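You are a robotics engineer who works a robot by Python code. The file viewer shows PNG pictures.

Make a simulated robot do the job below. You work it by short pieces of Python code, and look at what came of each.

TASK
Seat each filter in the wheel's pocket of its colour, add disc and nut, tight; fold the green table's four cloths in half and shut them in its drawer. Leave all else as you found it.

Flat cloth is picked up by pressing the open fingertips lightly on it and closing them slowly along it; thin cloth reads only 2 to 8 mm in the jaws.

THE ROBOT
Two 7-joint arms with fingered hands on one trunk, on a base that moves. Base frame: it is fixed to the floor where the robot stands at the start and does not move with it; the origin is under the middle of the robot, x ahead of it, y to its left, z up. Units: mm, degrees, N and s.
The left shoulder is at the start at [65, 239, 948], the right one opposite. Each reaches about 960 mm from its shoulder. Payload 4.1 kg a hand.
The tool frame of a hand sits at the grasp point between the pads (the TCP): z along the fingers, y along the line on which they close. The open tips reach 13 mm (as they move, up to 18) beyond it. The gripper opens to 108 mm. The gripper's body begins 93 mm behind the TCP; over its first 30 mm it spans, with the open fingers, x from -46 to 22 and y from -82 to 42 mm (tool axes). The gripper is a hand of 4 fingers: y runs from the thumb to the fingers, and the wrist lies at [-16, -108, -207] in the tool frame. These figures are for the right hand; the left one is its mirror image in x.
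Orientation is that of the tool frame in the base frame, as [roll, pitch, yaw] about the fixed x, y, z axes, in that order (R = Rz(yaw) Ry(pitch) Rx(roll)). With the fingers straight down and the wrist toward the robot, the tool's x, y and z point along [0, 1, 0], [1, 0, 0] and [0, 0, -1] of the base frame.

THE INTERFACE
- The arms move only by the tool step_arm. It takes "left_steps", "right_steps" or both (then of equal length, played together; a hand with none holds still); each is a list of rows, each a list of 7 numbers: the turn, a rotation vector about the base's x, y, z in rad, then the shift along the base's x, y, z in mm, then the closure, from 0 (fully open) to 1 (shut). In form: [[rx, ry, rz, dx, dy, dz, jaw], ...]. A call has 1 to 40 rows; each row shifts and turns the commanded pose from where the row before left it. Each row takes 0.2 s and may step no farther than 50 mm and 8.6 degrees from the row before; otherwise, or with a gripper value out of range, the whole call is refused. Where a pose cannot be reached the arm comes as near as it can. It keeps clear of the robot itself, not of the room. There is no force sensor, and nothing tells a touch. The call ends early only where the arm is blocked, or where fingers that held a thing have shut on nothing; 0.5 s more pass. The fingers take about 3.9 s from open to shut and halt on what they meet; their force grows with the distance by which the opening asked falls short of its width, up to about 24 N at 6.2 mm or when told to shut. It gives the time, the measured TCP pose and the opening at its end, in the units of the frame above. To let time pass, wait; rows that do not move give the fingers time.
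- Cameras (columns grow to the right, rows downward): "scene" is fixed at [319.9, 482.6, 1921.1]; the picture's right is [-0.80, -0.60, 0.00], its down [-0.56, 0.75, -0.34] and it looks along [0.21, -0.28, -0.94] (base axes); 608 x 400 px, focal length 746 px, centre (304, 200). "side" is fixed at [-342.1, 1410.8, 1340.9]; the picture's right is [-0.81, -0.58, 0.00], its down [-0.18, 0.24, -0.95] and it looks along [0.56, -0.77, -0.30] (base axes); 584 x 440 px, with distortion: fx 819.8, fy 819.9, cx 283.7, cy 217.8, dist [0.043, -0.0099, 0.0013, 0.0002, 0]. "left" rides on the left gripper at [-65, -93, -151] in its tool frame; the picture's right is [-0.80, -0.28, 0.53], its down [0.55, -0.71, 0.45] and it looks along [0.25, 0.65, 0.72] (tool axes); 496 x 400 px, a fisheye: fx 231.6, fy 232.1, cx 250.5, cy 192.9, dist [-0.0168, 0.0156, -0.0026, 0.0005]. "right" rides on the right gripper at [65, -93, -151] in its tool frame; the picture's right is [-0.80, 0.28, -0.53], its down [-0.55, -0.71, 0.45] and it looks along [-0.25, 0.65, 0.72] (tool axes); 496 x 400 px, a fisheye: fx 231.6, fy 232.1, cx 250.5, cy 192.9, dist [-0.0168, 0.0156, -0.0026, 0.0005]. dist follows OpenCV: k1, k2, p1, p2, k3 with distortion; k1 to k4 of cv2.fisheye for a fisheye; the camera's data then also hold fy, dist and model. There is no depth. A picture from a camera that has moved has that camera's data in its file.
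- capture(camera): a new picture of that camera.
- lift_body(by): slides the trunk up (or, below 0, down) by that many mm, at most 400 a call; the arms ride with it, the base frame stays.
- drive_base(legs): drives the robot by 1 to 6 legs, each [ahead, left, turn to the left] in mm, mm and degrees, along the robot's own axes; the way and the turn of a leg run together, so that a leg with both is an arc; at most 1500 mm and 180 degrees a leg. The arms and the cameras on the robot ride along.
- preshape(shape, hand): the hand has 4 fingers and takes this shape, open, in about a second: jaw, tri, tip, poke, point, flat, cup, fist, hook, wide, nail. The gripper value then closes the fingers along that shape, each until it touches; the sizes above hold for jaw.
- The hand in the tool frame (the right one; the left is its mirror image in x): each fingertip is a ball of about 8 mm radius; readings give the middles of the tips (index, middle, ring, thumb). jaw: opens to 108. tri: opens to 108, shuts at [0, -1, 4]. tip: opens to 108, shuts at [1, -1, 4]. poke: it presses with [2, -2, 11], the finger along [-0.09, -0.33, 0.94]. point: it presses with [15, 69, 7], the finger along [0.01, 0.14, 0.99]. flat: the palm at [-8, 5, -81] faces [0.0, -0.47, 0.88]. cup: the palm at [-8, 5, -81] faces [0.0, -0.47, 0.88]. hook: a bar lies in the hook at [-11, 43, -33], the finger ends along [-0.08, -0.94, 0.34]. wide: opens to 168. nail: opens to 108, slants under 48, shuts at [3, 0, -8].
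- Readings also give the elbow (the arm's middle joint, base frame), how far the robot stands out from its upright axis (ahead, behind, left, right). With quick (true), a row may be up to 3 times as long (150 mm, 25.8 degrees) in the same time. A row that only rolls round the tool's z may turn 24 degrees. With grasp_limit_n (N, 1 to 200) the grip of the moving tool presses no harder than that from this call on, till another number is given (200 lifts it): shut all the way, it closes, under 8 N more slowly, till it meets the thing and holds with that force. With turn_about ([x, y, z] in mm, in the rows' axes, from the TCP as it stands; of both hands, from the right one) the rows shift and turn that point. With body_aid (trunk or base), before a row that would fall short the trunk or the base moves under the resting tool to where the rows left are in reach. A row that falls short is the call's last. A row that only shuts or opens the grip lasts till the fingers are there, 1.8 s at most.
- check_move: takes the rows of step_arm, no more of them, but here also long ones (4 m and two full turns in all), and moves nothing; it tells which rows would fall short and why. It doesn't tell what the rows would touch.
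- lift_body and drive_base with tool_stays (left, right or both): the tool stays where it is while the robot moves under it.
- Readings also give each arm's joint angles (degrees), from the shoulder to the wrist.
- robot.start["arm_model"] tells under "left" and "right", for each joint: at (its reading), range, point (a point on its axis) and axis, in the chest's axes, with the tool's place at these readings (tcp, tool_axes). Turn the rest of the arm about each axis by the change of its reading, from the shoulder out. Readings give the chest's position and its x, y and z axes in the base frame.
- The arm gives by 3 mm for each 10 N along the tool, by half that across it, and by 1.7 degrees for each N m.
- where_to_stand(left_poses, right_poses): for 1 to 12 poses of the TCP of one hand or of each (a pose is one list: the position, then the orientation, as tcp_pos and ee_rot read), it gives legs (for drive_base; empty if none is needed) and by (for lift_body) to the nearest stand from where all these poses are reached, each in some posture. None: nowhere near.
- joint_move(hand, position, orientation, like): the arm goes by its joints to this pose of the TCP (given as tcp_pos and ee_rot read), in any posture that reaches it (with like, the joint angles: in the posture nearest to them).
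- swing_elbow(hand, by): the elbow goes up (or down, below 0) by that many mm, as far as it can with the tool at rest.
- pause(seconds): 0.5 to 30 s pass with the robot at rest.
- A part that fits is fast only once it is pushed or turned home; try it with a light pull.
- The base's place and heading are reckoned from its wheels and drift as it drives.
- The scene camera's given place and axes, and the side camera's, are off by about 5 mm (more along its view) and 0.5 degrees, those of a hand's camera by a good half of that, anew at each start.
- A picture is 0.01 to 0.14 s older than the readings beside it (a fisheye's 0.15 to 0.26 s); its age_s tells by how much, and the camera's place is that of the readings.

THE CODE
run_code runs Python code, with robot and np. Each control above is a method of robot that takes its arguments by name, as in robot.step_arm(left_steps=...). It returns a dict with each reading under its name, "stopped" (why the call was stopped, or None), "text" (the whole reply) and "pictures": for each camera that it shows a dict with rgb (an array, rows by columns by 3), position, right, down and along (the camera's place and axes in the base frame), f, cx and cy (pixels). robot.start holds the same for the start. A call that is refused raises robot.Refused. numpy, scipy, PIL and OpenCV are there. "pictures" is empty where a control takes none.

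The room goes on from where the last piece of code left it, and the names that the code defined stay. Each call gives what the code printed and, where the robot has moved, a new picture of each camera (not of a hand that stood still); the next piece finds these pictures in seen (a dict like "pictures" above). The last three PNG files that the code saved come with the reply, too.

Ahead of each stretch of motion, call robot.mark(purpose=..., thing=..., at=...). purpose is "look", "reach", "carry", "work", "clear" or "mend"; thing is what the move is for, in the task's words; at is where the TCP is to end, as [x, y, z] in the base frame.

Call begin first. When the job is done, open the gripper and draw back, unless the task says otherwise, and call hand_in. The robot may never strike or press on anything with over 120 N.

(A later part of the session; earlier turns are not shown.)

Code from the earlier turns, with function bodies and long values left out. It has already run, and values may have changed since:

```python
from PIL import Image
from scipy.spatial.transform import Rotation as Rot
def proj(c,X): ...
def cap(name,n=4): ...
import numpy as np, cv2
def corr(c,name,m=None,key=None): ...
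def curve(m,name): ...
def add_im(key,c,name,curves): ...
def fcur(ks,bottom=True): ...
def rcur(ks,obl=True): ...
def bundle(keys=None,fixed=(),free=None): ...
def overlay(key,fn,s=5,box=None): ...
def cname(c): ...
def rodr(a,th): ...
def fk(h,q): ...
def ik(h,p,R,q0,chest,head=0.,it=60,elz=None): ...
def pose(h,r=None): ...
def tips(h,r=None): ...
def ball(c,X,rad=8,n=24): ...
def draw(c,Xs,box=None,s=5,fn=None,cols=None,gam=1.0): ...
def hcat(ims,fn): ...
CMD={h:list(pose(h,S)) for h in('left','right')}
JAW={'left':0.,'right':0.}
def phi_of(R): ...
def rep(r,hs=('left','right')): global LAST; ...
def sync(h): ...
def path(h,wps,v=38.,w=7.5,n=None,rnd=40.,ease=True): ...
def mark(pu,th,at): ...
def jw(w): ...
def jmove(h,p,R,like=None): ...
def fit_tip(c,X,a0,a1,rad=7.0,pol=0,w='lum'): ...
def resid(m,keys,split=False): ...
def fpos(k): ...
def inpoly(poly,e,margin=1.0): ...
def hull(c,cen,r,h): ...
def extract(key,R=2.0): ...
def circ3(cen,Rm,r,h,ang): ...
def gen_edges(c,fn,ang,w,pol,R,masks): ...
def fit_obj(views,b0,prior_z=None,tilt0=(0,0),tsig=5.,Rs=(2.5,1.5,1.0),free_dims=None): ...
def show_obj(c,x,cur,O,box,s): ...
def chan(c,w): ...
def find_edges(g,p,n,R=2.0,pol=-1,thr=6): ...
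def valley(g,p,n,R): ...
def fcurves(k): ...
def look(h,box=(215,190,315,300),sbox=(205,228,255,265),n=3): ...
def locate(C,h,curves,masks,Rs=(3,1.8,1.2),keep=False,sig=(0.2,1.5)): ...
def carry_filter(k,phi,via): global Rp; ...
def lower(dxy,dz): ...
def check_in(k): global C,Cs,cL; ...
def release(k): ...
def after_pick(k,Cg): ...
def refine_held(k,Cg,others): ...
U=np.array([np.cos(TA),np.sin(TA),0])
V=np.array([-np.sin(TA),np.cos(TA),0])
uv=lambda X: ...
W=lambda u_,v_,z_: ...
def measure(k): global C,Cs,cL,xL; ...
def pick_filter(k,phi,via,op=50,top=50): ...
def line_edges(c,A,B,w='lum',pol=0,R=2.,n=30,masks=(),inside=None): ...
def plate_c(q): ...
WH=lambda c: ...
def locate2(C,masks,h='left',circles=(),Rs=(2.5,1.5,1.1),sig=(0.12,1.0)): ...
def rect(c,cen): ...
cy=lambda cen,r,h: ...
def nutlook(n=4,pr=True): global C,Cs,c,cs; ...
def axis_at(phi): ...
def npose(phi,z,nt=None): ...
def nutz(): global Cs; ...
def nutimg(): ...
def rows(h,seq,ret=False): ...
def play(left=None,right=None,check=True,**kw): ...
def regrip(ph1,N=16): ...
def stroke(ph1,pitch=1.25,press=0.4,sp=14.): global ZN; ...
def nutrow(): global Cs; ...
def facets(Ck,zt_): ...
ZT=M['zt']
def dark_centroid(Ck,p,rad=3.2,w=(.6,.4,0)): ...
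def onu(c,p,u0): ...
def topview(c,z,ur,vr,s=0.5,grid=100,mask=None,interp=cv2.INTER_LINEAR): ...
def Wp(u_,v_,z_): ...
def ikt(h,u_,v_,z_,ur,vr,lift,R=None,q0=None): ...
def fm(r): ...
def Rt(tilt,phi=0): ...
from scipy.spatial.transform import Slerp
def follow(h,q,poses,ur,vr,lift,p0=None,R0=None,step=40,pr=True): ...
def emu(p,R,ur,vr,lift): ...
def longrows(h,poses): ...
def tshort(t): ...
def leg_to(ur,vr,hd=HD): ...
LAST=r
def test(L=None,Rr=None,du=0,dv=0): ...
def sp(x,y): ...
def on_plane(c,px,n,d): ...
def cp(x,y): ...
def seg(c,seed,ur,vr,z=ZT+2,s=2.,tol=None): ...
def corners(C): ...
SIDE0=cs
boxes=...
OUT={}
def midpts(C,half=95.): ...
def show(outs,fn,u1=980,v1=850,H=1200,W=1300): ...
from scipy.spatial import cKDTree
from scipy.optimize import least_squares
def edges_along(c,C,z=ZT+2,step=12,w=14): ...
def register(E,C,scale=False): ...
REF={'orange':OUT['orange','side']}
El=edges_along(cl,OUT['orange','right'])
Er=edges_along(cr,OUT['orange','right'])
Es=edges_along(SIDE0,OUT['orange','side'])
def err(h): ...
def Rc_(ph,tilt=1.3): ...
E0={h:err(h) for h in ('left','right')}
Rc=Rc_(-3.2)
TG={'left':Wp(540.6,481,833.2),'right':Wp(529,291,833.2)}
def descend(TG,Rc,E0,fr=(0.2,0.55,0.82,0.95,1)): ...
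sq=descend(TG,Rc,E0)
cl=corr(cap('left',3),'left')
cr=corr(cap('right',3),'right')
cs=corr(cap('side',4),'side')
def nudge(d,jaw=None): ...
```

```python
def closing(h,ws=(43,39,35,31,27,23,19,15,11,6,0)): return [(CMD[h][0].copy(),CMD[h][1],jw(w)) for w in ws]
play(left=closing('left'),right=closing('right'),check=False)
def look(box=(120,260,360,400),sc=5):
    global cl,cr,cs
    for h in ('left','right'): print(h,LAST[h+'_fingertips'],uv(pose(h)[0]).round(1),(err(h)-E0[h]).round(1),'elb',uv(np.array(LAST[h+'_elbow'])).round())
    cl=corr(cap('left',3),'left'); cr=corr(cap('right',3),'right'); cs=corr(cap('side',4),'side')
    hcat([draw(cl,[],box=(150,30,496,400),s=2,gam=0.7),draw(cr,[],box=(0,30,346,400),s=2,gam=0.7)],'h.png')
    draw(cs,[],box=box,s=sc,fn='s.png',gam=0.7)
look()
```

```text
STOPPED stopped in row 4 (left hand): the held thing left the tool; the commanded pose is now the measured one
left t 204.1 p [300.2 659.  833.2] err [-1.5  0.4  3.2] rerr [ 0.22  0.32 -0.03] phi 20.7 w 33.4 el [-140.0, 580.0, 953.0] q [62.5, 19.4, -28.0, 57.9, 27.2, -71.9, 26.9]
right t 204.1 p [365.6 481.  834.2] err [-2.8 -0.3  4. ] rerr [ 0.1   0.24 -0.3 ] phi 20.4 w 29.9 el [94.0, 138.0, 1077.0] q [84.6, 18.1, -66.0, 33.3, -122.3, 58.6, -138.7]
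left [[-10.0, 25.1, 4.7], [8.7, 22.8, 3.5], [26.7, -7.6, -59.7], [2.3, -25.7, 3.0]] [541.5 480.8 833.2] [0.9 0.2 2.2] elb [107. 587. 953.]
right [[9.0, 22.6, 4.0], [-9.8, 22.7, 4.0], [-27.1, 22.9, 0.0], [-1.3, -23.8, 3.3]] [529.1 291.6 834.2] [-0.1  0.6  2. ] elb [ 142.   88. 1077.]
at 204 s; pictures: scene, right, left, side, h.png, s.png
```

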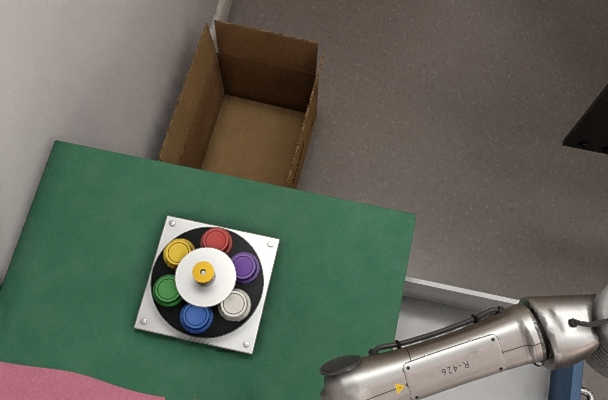

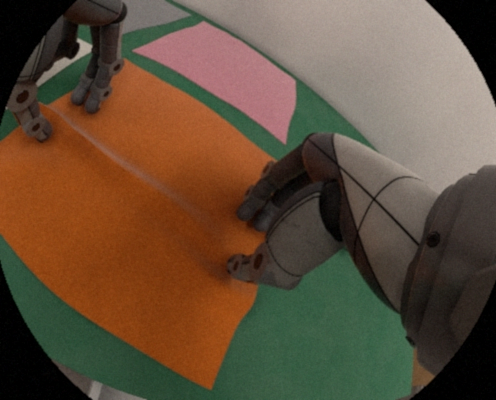

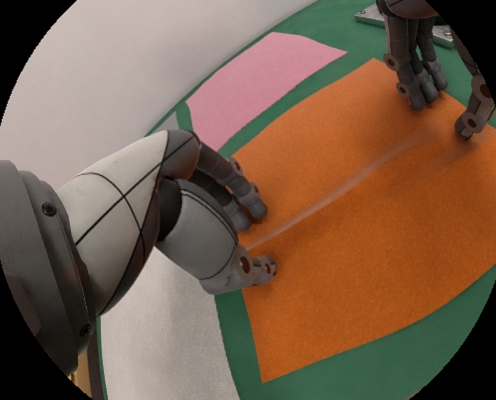

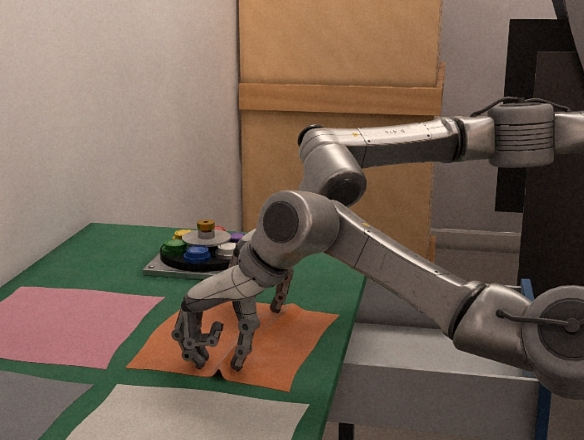

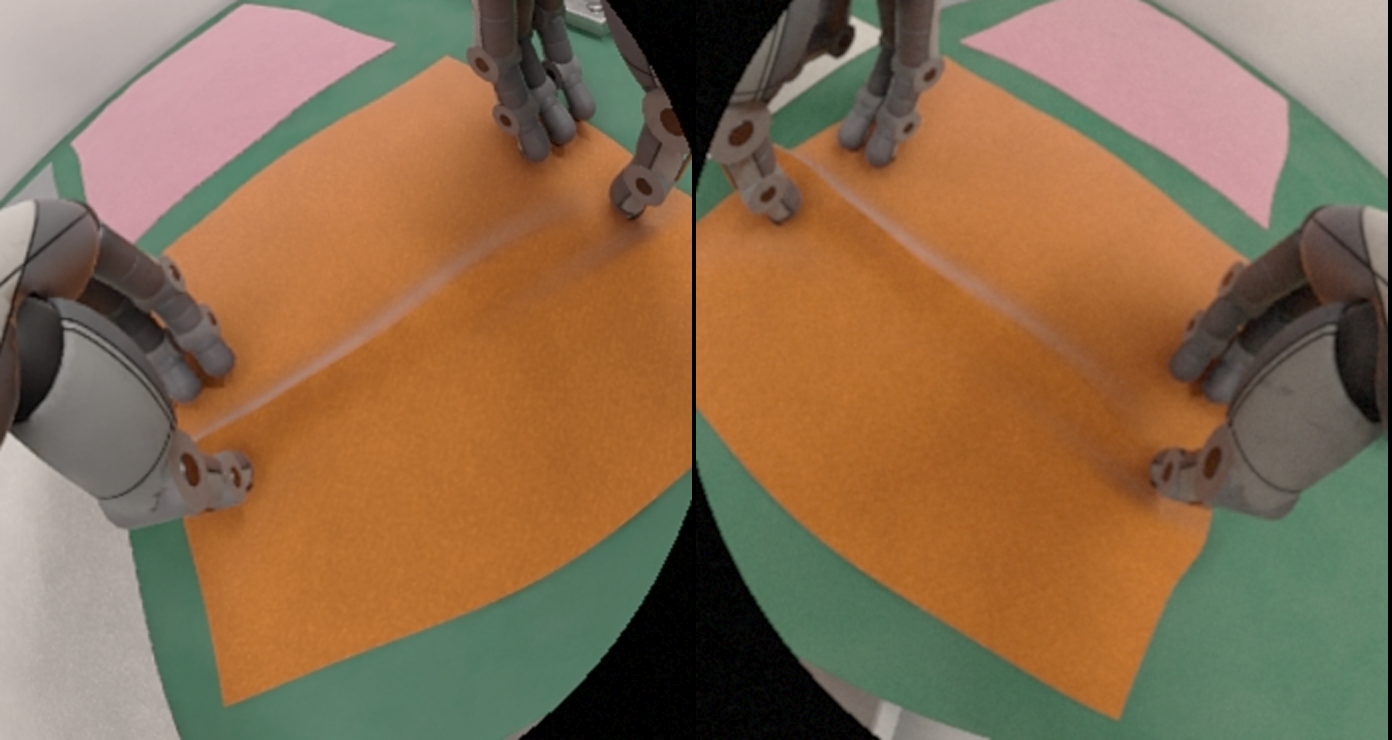

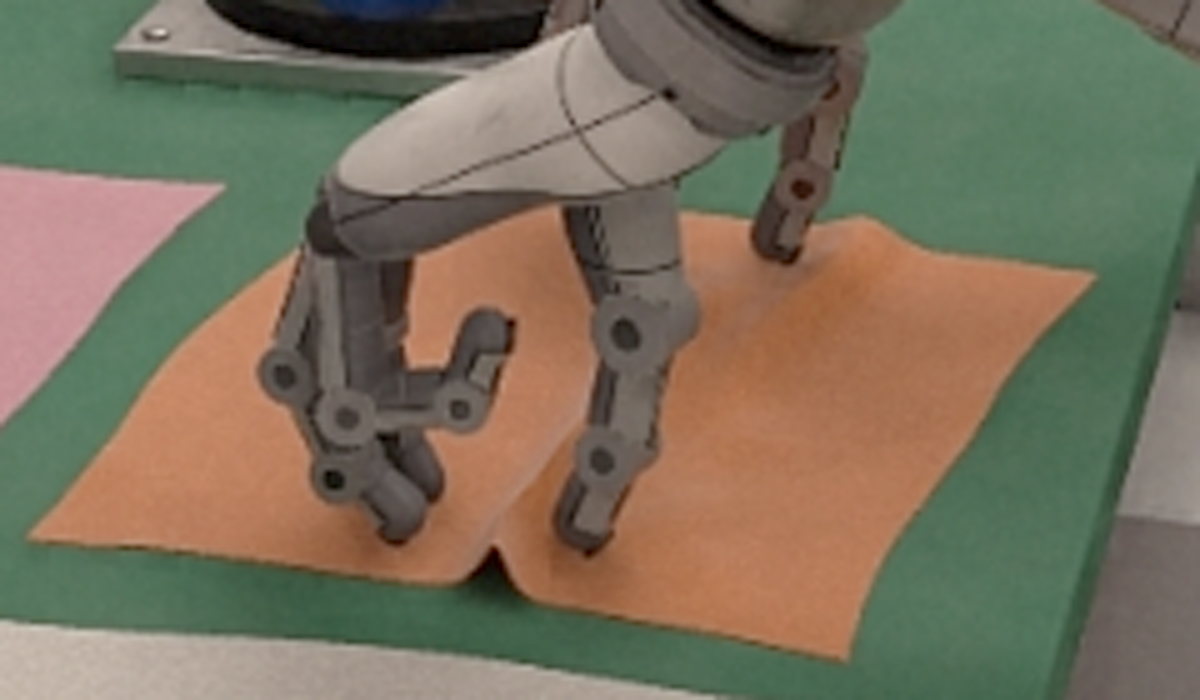

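```python
print(LAST['text'][:1500])
def tvs(fn,ur=(380,700),vr=(230,550),s=1.6,z=ZT+1,ref=None):
    ims=[]
    for c in (cl,cr,cs):
        im=topview(c,z,ur,vr,s=s,grid=20).copy()
        im=(255*(im/255.)**0.7).astype(np.uint8)
        if ref is not None:
            for a,b_ in ref[::6]: cv2.circle(im,(int((vr[1]-b_)*s),int((ur[1]-a)*s)),1,(255,255,255),-1)
        ims.append(im)
    hcat(ims,fn)
Cref,_,_=register(El,REF['orange'],True)
tvs('tv.png',ref=Cref)
```

```text
t: 204.1
left_tcp_pos: [300.2, 659.0, 833.2]
left_ee_rot: [178.9, -0.3, 110.7]
left_gripper_width: 33.4
left_shape: tri
left_fingertips: [[-10.0, 25.1, 4.7], [8.7, 22.8, 3.5], [26.7, -7.6, -59.7], [2.3, -25.7, 3.0]]
left_joint angles: [62.5, 19.4, -28.0, 57.9, 27.2, -71.9, 26.9]
left_elbow: [-140.0, 580.0, 953.0]
right_tcp_pos: [365.6, 481.0, 834.2]
right_ee_rot: [178.9, -0.2, 110.4]
right_gripper_width: 29.9
right_shape: jaw
right_fingertips: [[9.0, 22.6, 4.0], [-9.8, 22.7, 4.0], [-27.1, 22.9, 0.0], [-1.3, -23.8, 3.3]]
right_joint angles: [84.6, 18.1, -66.0, 33.3, -122.3, 58.6, -138.7]
right_elbow: [94.0, 138.0, 1077.0]
left joints allow a turn about the tool's z of: [40.0, -20.0]
right joints allow a turn about the tool's z of: [20.0, -20.0]
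trunk travel left (down, up): [-594.0, 346.0]
robot x, y, heading: [-428.3, 143.0, 24.2]
stands out: [940.0, 290.0, 360.0, 310.0]
chest position: [-423.3, 146.0, 1086.7]
chest axes: [[0.9124, 0.4093, -0.0056], [-0.4093, 0.9124, -0.0004], [0.005, 0.0026, 1.0]]
stopped in row 4 (left hand): the held thing left the tool; the commanded pose is now the measured one
at 204 s; pictures: tv.png
```

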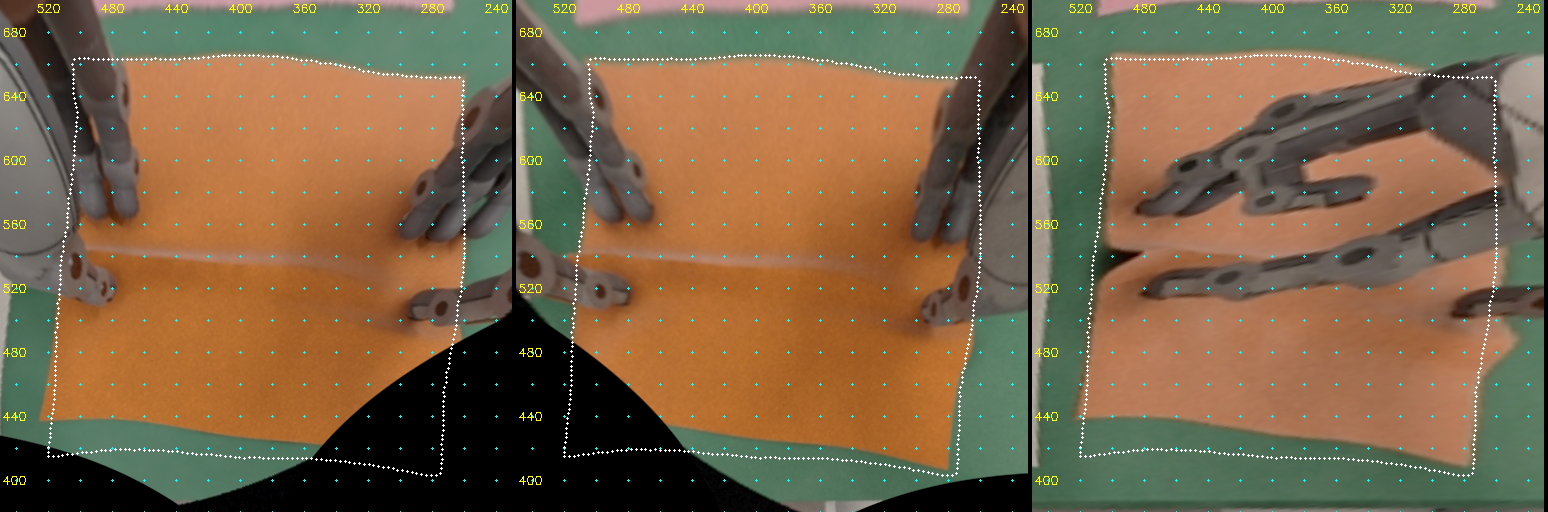

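```python
sync('left'); sync('right'); JAW['left']=JAW['right']=jw(31)
mark('mend','orange cloth',Wp(549,481,833))
Rn=Rc_(-3.2,-1.0); sq={}
for h,(uu,vv) in (('left',(549,480.5)),('right',(529,291.5))):
    p0,R0_=CMD[h]
    sq[h]=[(p0+np.array([0,0,4.]),R0_,jw(31)),(Wp((uu+uv(p0)[0])/2,vv,838),Rc_(-3.2,0),jw(39)),(Wp(uu,vv,838),Rn,jw(47)),(Wp(uu,vv,837),Rn,jw(47))]
play(left=sq['left'],right=sq['right'],check=False)
E0={h:err(h) for h in ('left','right')}
look(); tvs('tv.png',ref=Cref)
```

```text
left t 205.6 p [307.  661.9 836.2] err [-0.2  0.2 -0.8] rerr [-0.24 -0.17  0.1 ] phi 20.8 w 47.3 el [-128.0, 573.0, 971.0] q [65.7, 18.6, -27.9, 52.0, 29.8, -71.4, 25.0]
right t 205.6 p [365.4 480.7 835.9] err [-0.1 -0.1 -1.1] rerr [-0.07 -0.12  0.12] phi 20.8 w 45.3 el [90.0, 146.0, 1079.0] q [85.2, 16.8, -64.9, 29.6, -120.4, 59.4, -142.6]
left [[-9.6, 31.3, 4.0], [8.5, 31.3, 3.7], [26.7, -7.6, -59.7], [2.8, -32.2, 3.3]] [548.9 480.7 836.2] [0. 0. 0.] elb [115. 576. 971.]
right [[9.0, 31.1, 4.0], [-9.6, 31.2, 3.8], [-27.1, 31.9, -0.5], [-3.3, -32.0, 3.2]] [528.8 291.4 835.9] [0. 0. 0.] elb [ 141.   97. 1079.]
at 206 s; pictures: scene, right, left, side, h.png, s.png, tv.png
```

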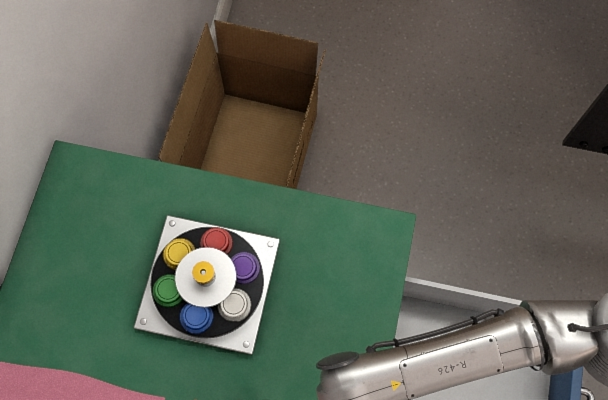

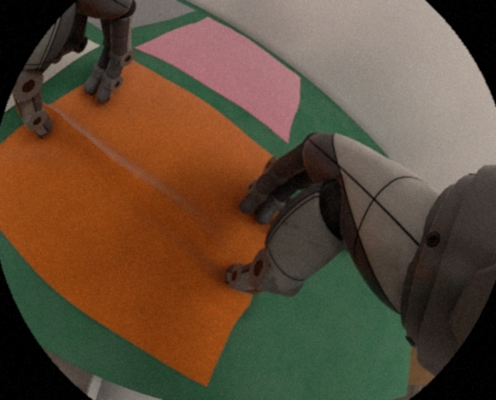

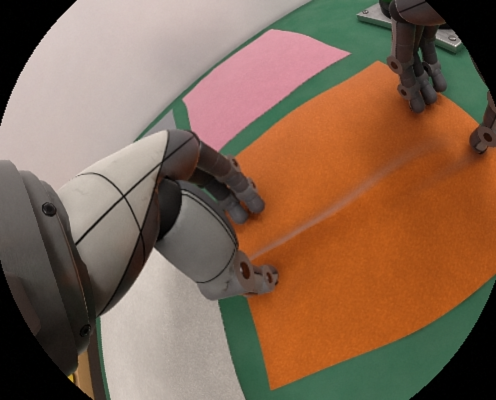

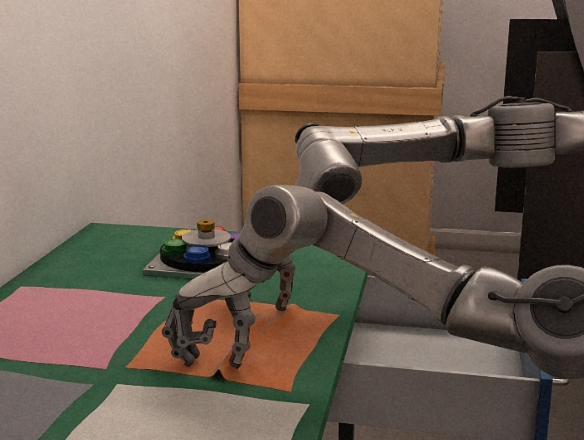

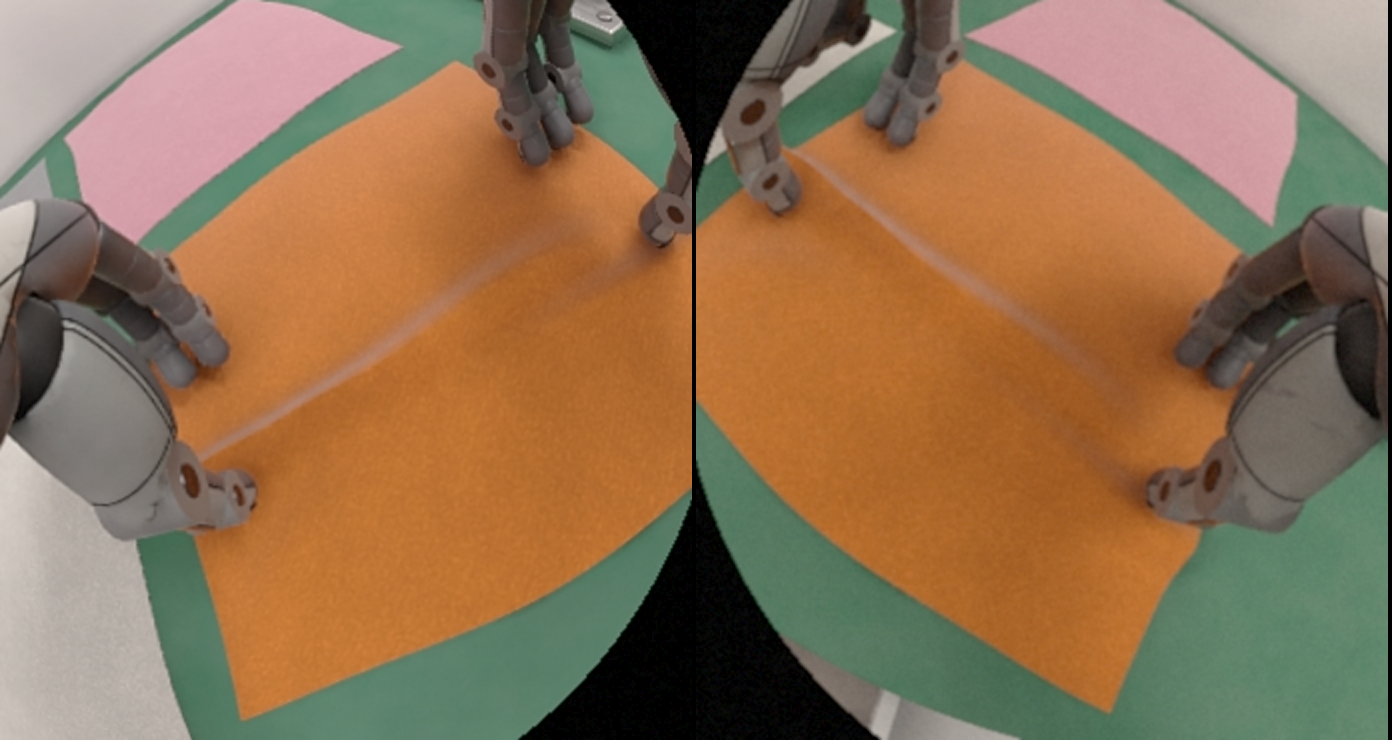

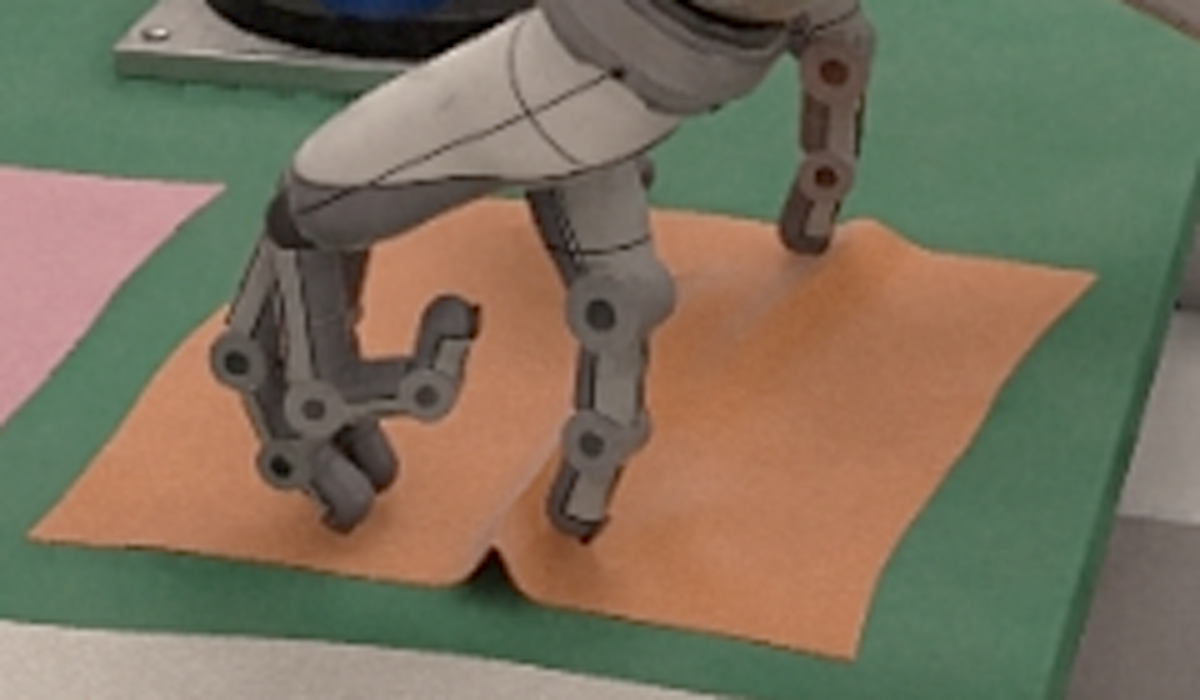

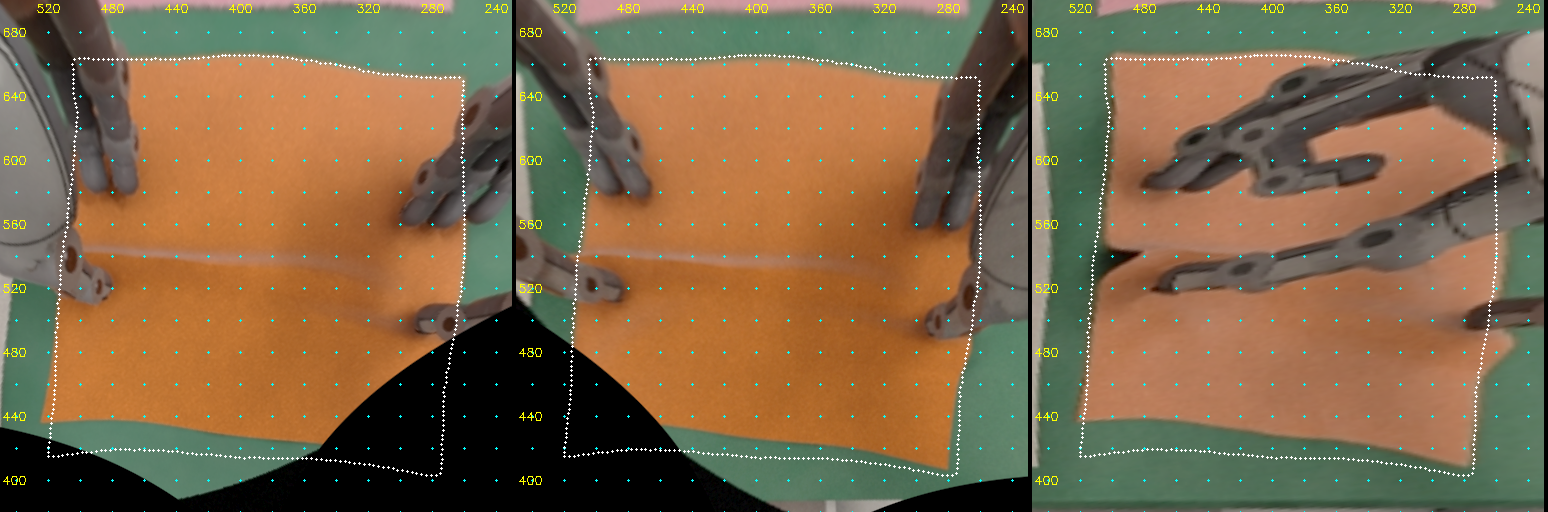

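```python
sq={h:[(CMD[h][0]+np.array([0,0,-d]),CMD[h][1],JAW[h]) for d in (4.,6.)] for h in ('left','right')}
play(**sq,check=False)
for h in ('left','right'): print(h,LAST[h+'_fingertips'],uv(pose(h)[0]),(err(h)-E0[h]).round(1),tips(h)[:,2].round(1))
cs=corr(cap('side',8),'side'); draw(cs,[tips('left'),tips('right')],box=(160,280,320,390),s=8,fn='s.png',gam=0.7,cols=[(255,0,0)]*2);
```

```text
left t 206.2 p [306.7 661.7 833.3] err [-0.5  0.   2.3] rerr [-0.17 -0.36  0.1 ] phi 20.8 w 47.5 el [-129.0, 573.0, 969.0] q [65.4, 18.4, -28.0, 51.9, 29.5, -70.9, 25.0]
right t 206.2 p [365.7 480.8 833.5] err [0.2 0.  2.5] rerr [ 0.04 -0.4   0.12] phi 20.8 w 45.8 el [89.0, 147.0, 1077.0] q [85.0, 16.6, -65.0, 29.3, -120.6, 58.9, -142.5]
left [[-9.6, 31.3, 4.0], [8.5, 31.3, 3.7], [26.7, -7.6, -59.7], [2.8, -32.2, 3.3]] [548.51 480.68 833.3 ] [-0.3 -0.2  3.1] [829.  829.2 892.9 830.4]
right [[9.0, 31.1, 4.0], [-9.6, 31.2, 3.8], [-27.1, 31.9, -0.5], [-3.3, -32.0, 3.2]] [529.15 291.39 833.5 ] [0.3 0.1 3.6] [829.2 829.4 833.7 830.6]
at 206 s; pictures: scene, side, s.png
```

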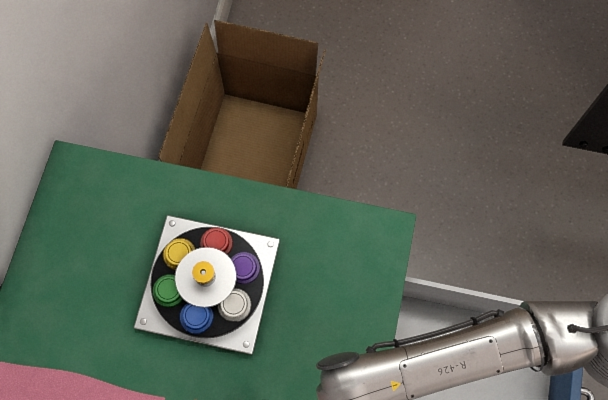

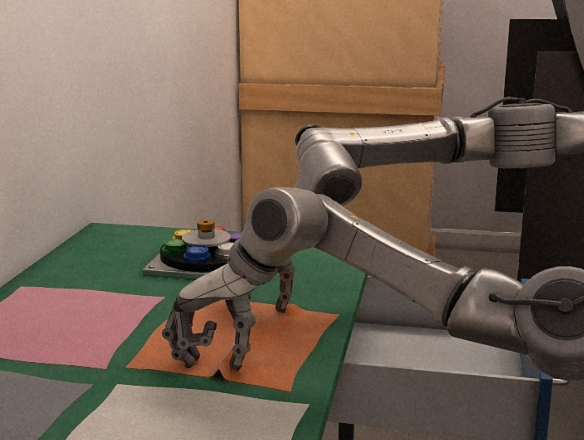

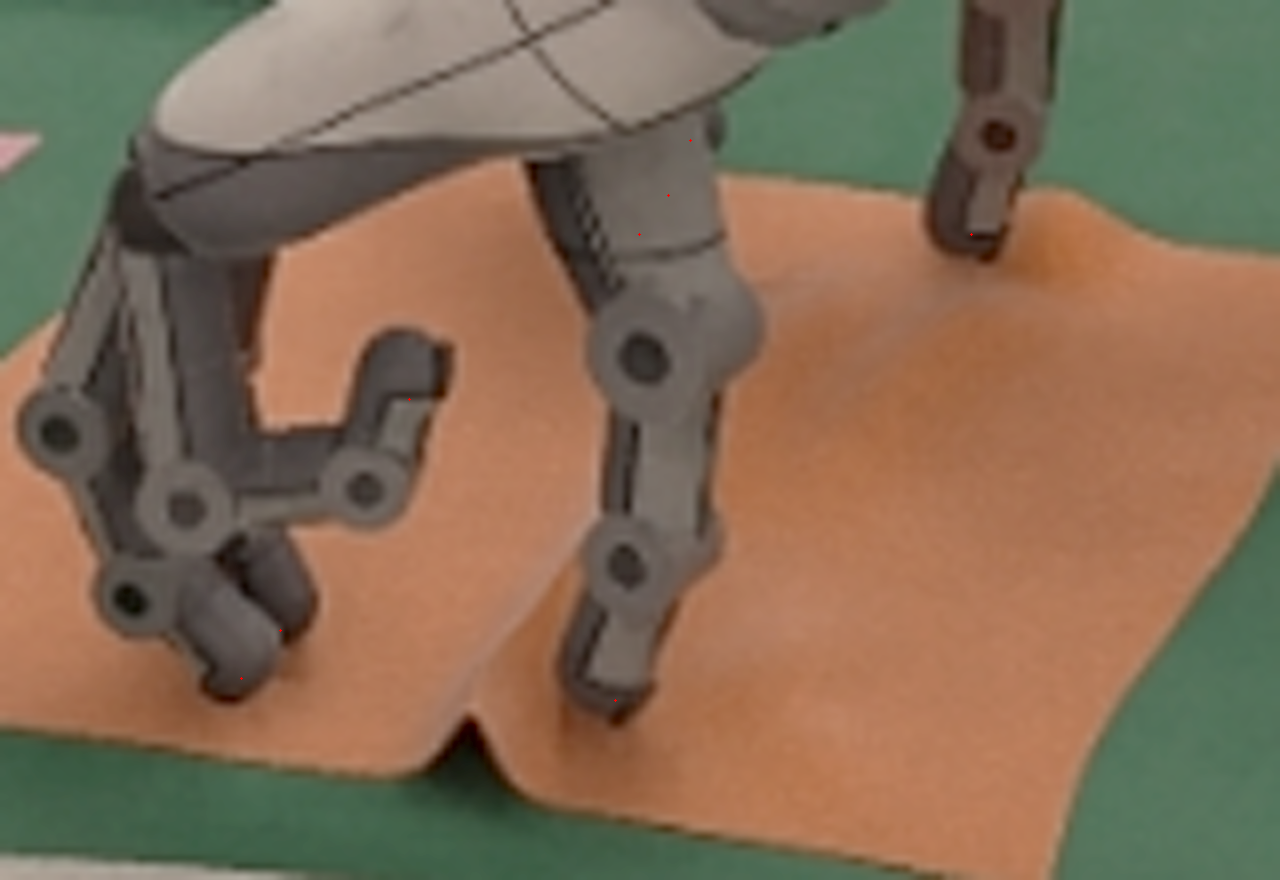

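```python
mark('work','orange cloth',pose('left')[0])
Rn=Rc_(-3.2,-0.3)
sq={h:[(CMD[h][0]+np.array([0,0,0.3]),Rn,JAW[h]),(CMD[h][0]+np.array([0,0,0.3]),Rn,1.0),(CMD[h][0]+np.array([0,0,0.3]),Rn,1.0)] for h in ('left','right')}
play(**sq,check=False)
look(); tvs('tv.png',ref=Cref)
```

```text
left t 209.5 p [306.1 662.1 832.8] err [-1.1  0.4  1.5] rerr [ 0.   -0.22  0.2 ] phi 20.9 w 6.2 el [-131.0, 574.0, 966.0] q [64.8, 18.6, -28.1, 52.9, 28.8, -70.7, 25.5]
right t 209.5 p [364.7 480.4 831.4] err [-0.8 -0.4  0.1] rerr [-0.05 -0.15  0.02] phi 20.7 w 4.8 el [91.0, 144.0, 1076.0] q [84.7, 17.1, -65.5, 30.7, -121.1, 58.7, -141.3]
left [[-8.2, 17.1, 1.6], [7.2, 6.8, 3.8], [26.8, -7.0, -67.3], [-3.8, 3.1, -0.5]] [548.1 481.3 832.8] [-0.9  0.2  2.3] elb [113. 578. 966.]
right [[7.6, 14.7, 1.9], [-10.9, -6.8, -0.3], [-27.1, 5.3, 0.0], [3.9, 6.4, -3.7]] [528.1 291.4 831.4] [-0.7 -0.3  1.2] elb [ 142.   95. 1076.]
at 210 s; pictures: scene, right, left, side, h.png, s.png, tv.png
```

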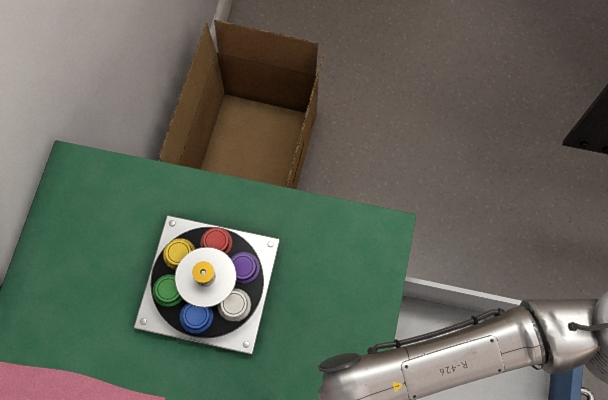

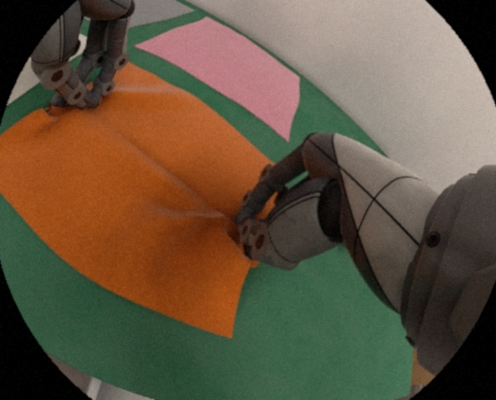

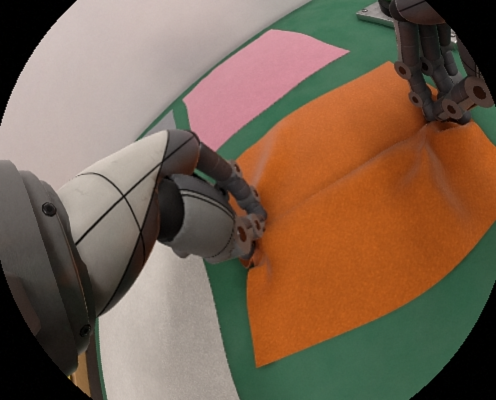

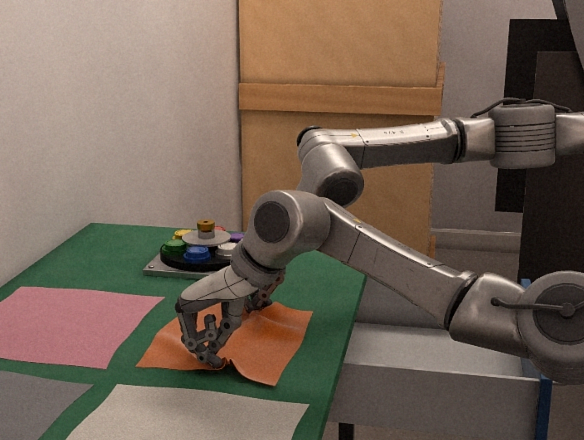

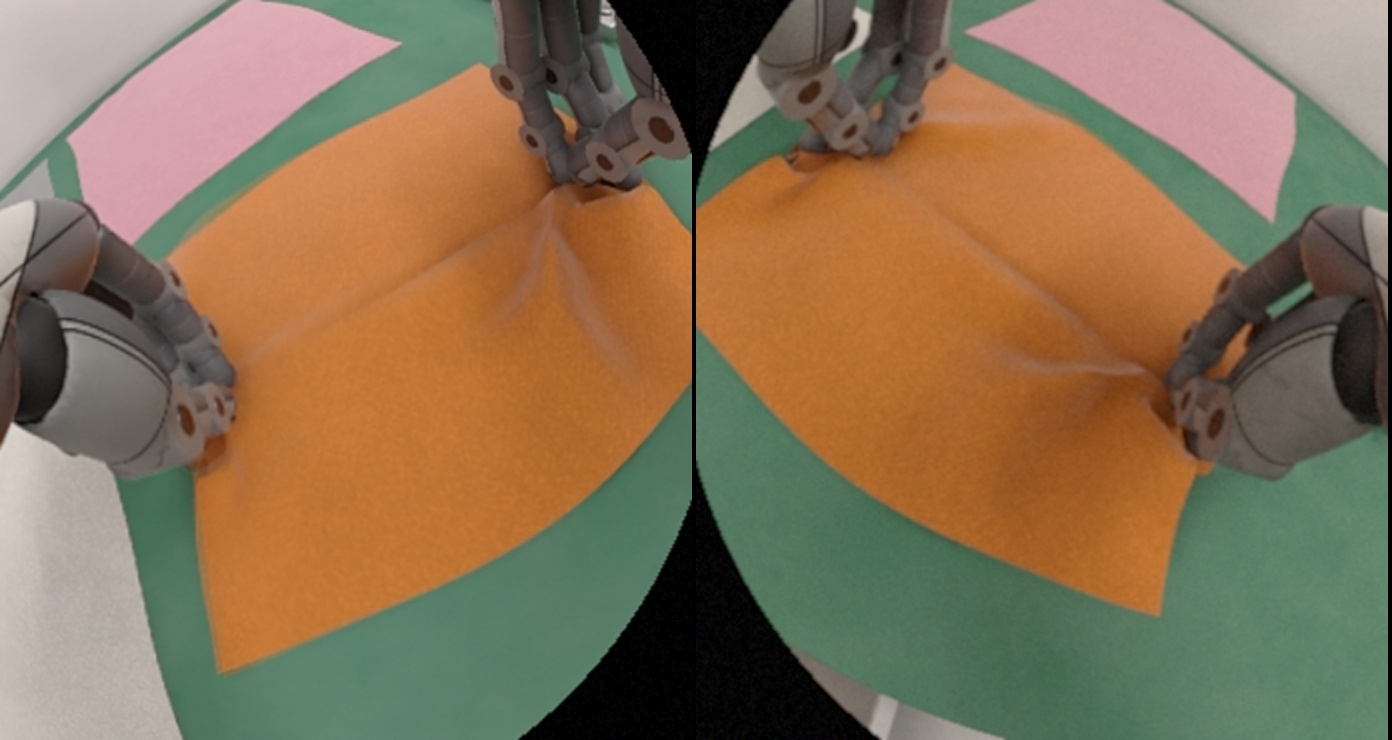

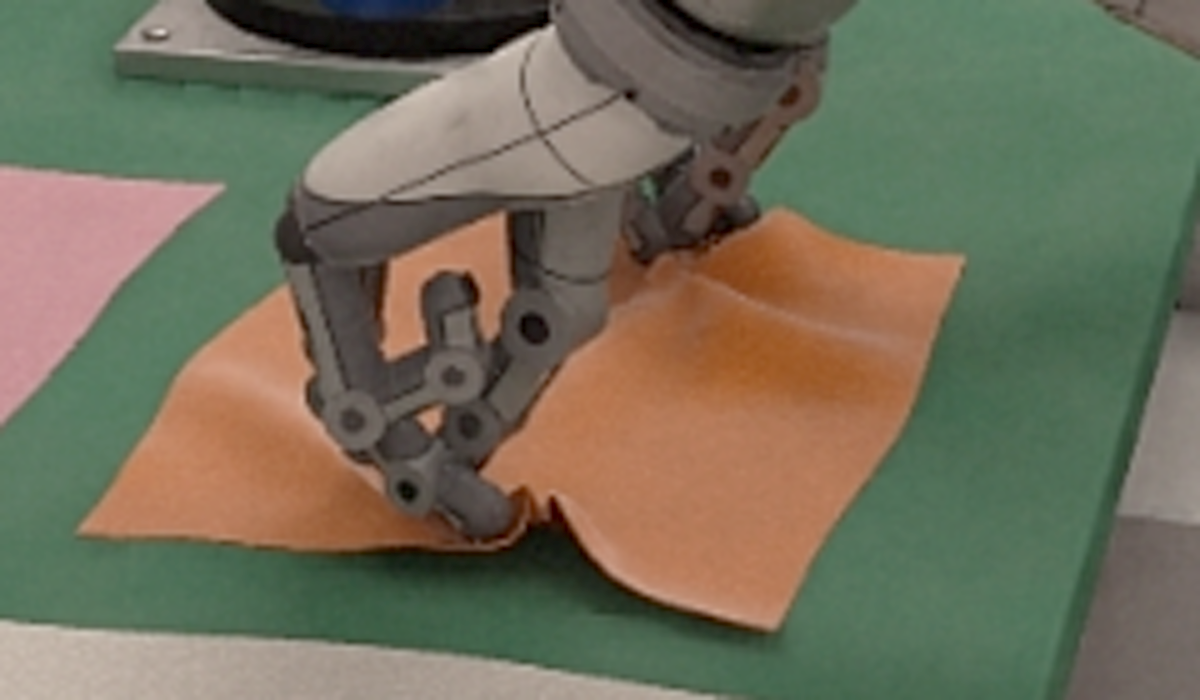

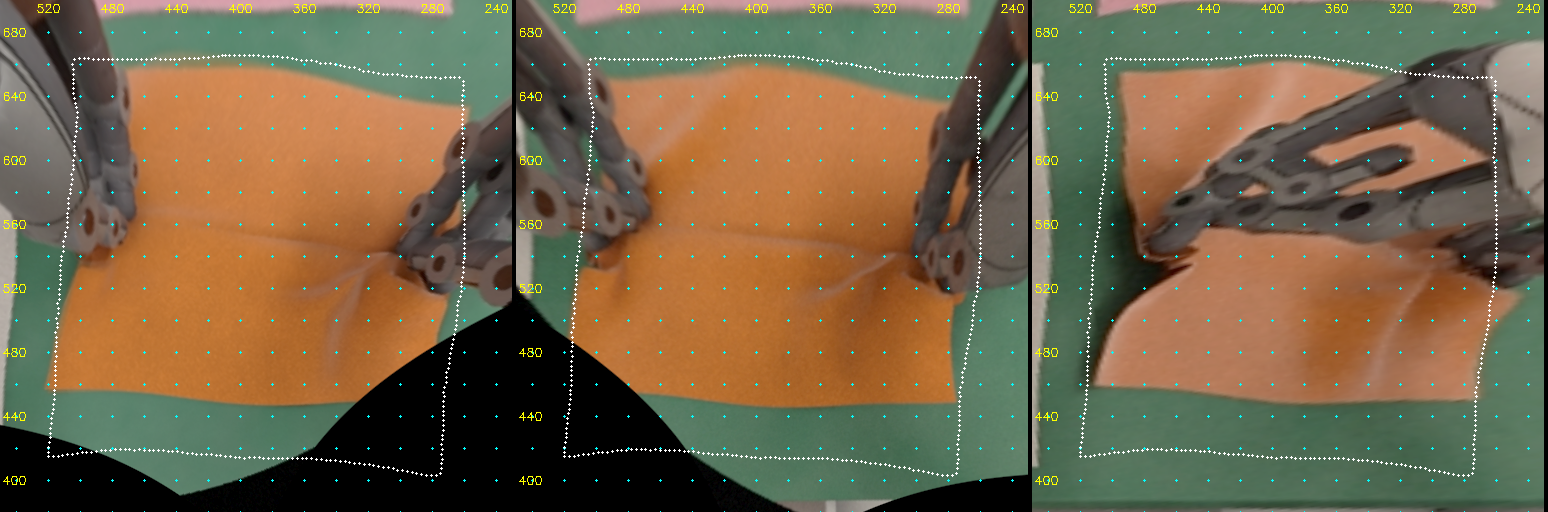

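```python
mark('work','orange cloth',CMD['left'][0]+np.array([0,0,130]))
sq={h:[(CMD[h][0]+np.array([0,0,d]),CMD[h][1],1.0) for d in np.cumsum([4,7,9,10,10,8])] for h in ('left','right')}
play(**sq,check=False)
look(box=(110,230,370,410),sc=5)
```

```text
STOPPED stopped in row 6 (left hand): the held thing left the tool; the commanded pose is now the measured one
left t 211.5 p [306.7 662.  871.6] err [-0.5  0.3 -7.7] rerr [-0.12 -0.16  0.1 ] phi 20.8 w 0.0 el [-126.0, 578.0, 983.0] q [67.2, 19.5, -26.8, 54.5, 29.8, -74.7, 25.1]
right t 211.5 p [365.4 481.1 871. ] err [-0.1  0.3 -8.3] rerr [-0.09 -0.06  0.02] phi 20.7 w 0.0 el [93.0, 141.0, 1098.0] q [87.5, 18.6, -65.0, 32.0, -119.5, 61.9, -141.8]
left [[-10.7, 14.9, 4.7], [10.3, -3.3, 1.4], [27.0, -8.0, -60.6], [-2.4, 2.6, 2.4]] [548.6 481.  871.6] [-0.3  0.1 -6.9] elb [119. 579. 983.]
right [[8.9, 12.5, 4.9], [-10.0, -1.2, 2.0], [-27.2, 4.0, 0.3], [1.9, -0.4, 2.5]] [529.  291.8 871. ] [ 0.   0.4 -7.2] elb [ 142.   91. 1098.]
at 212 s; pictures: scene, right, left, side, h.png, s.png
```

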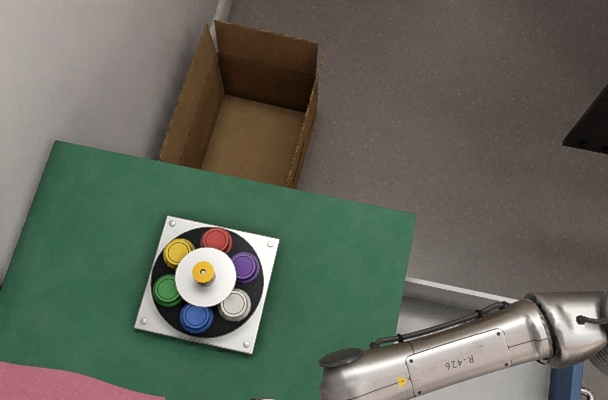

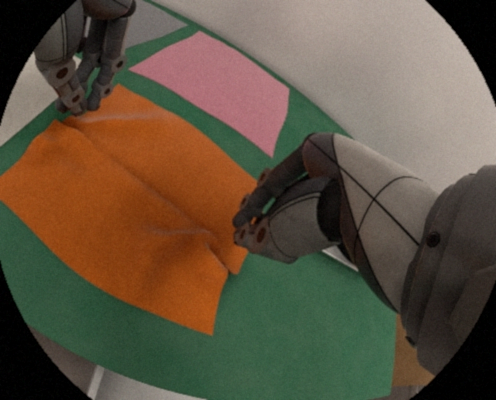

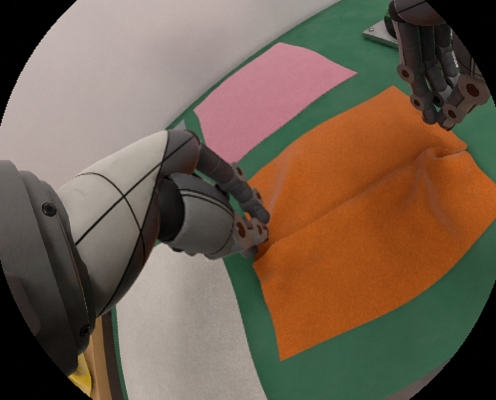

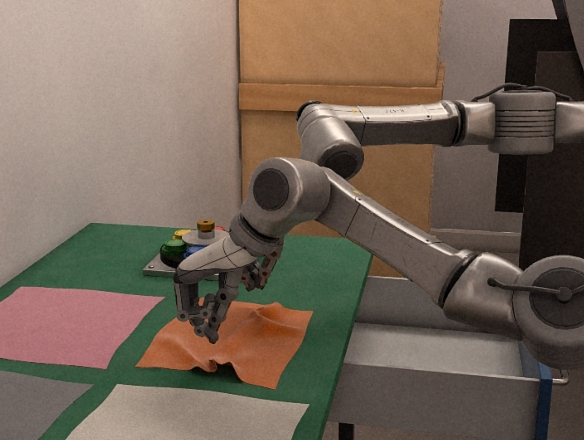

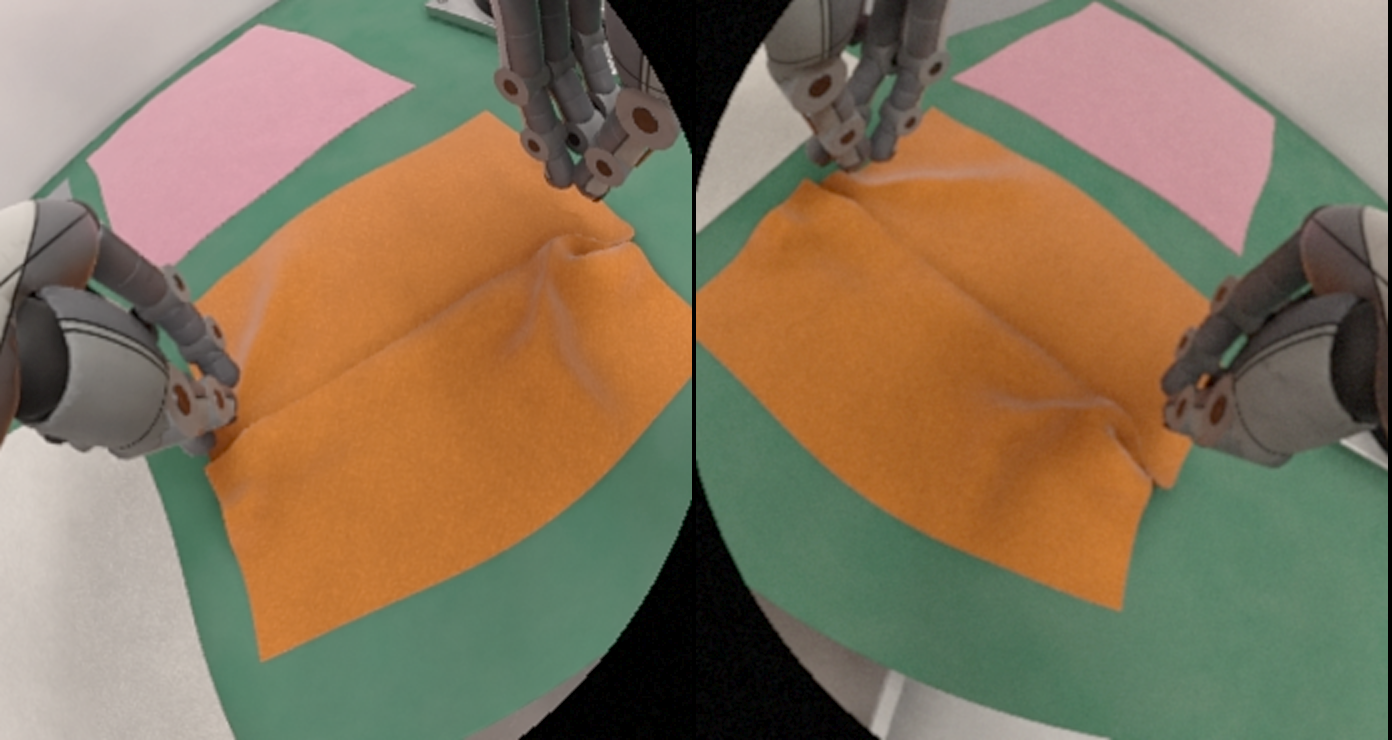

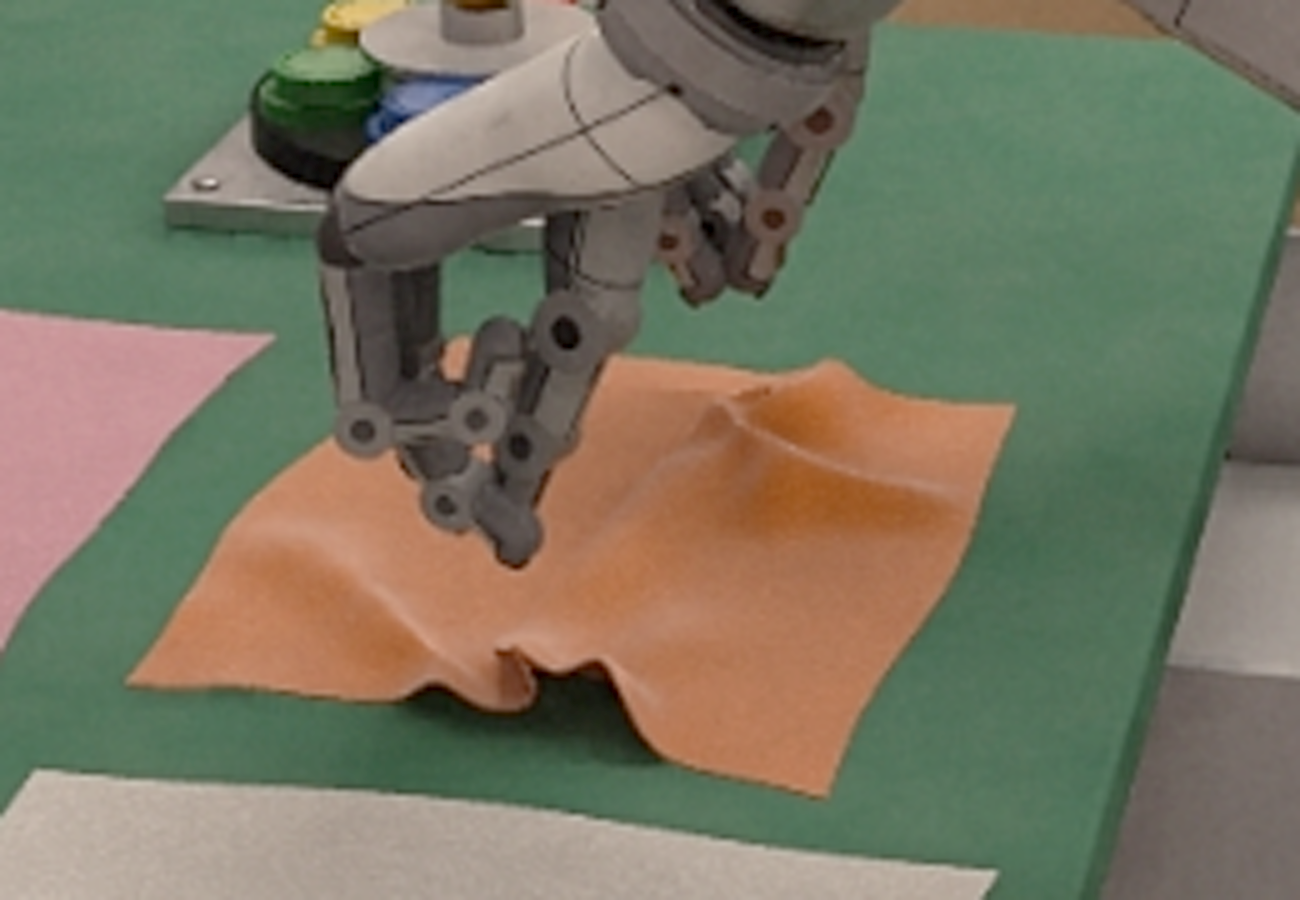

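```python
sync('left'); sync('right')
tvs('tv.png',ref=Cref,z=ZT+3)
cs=corr(cap('side',10),'side'); draw(cs,[],box=(130,290,320,395),s=8,fn='s.png',gam=0.8);
```

```text
at 212 s; pictures: tv.png, s.png
```

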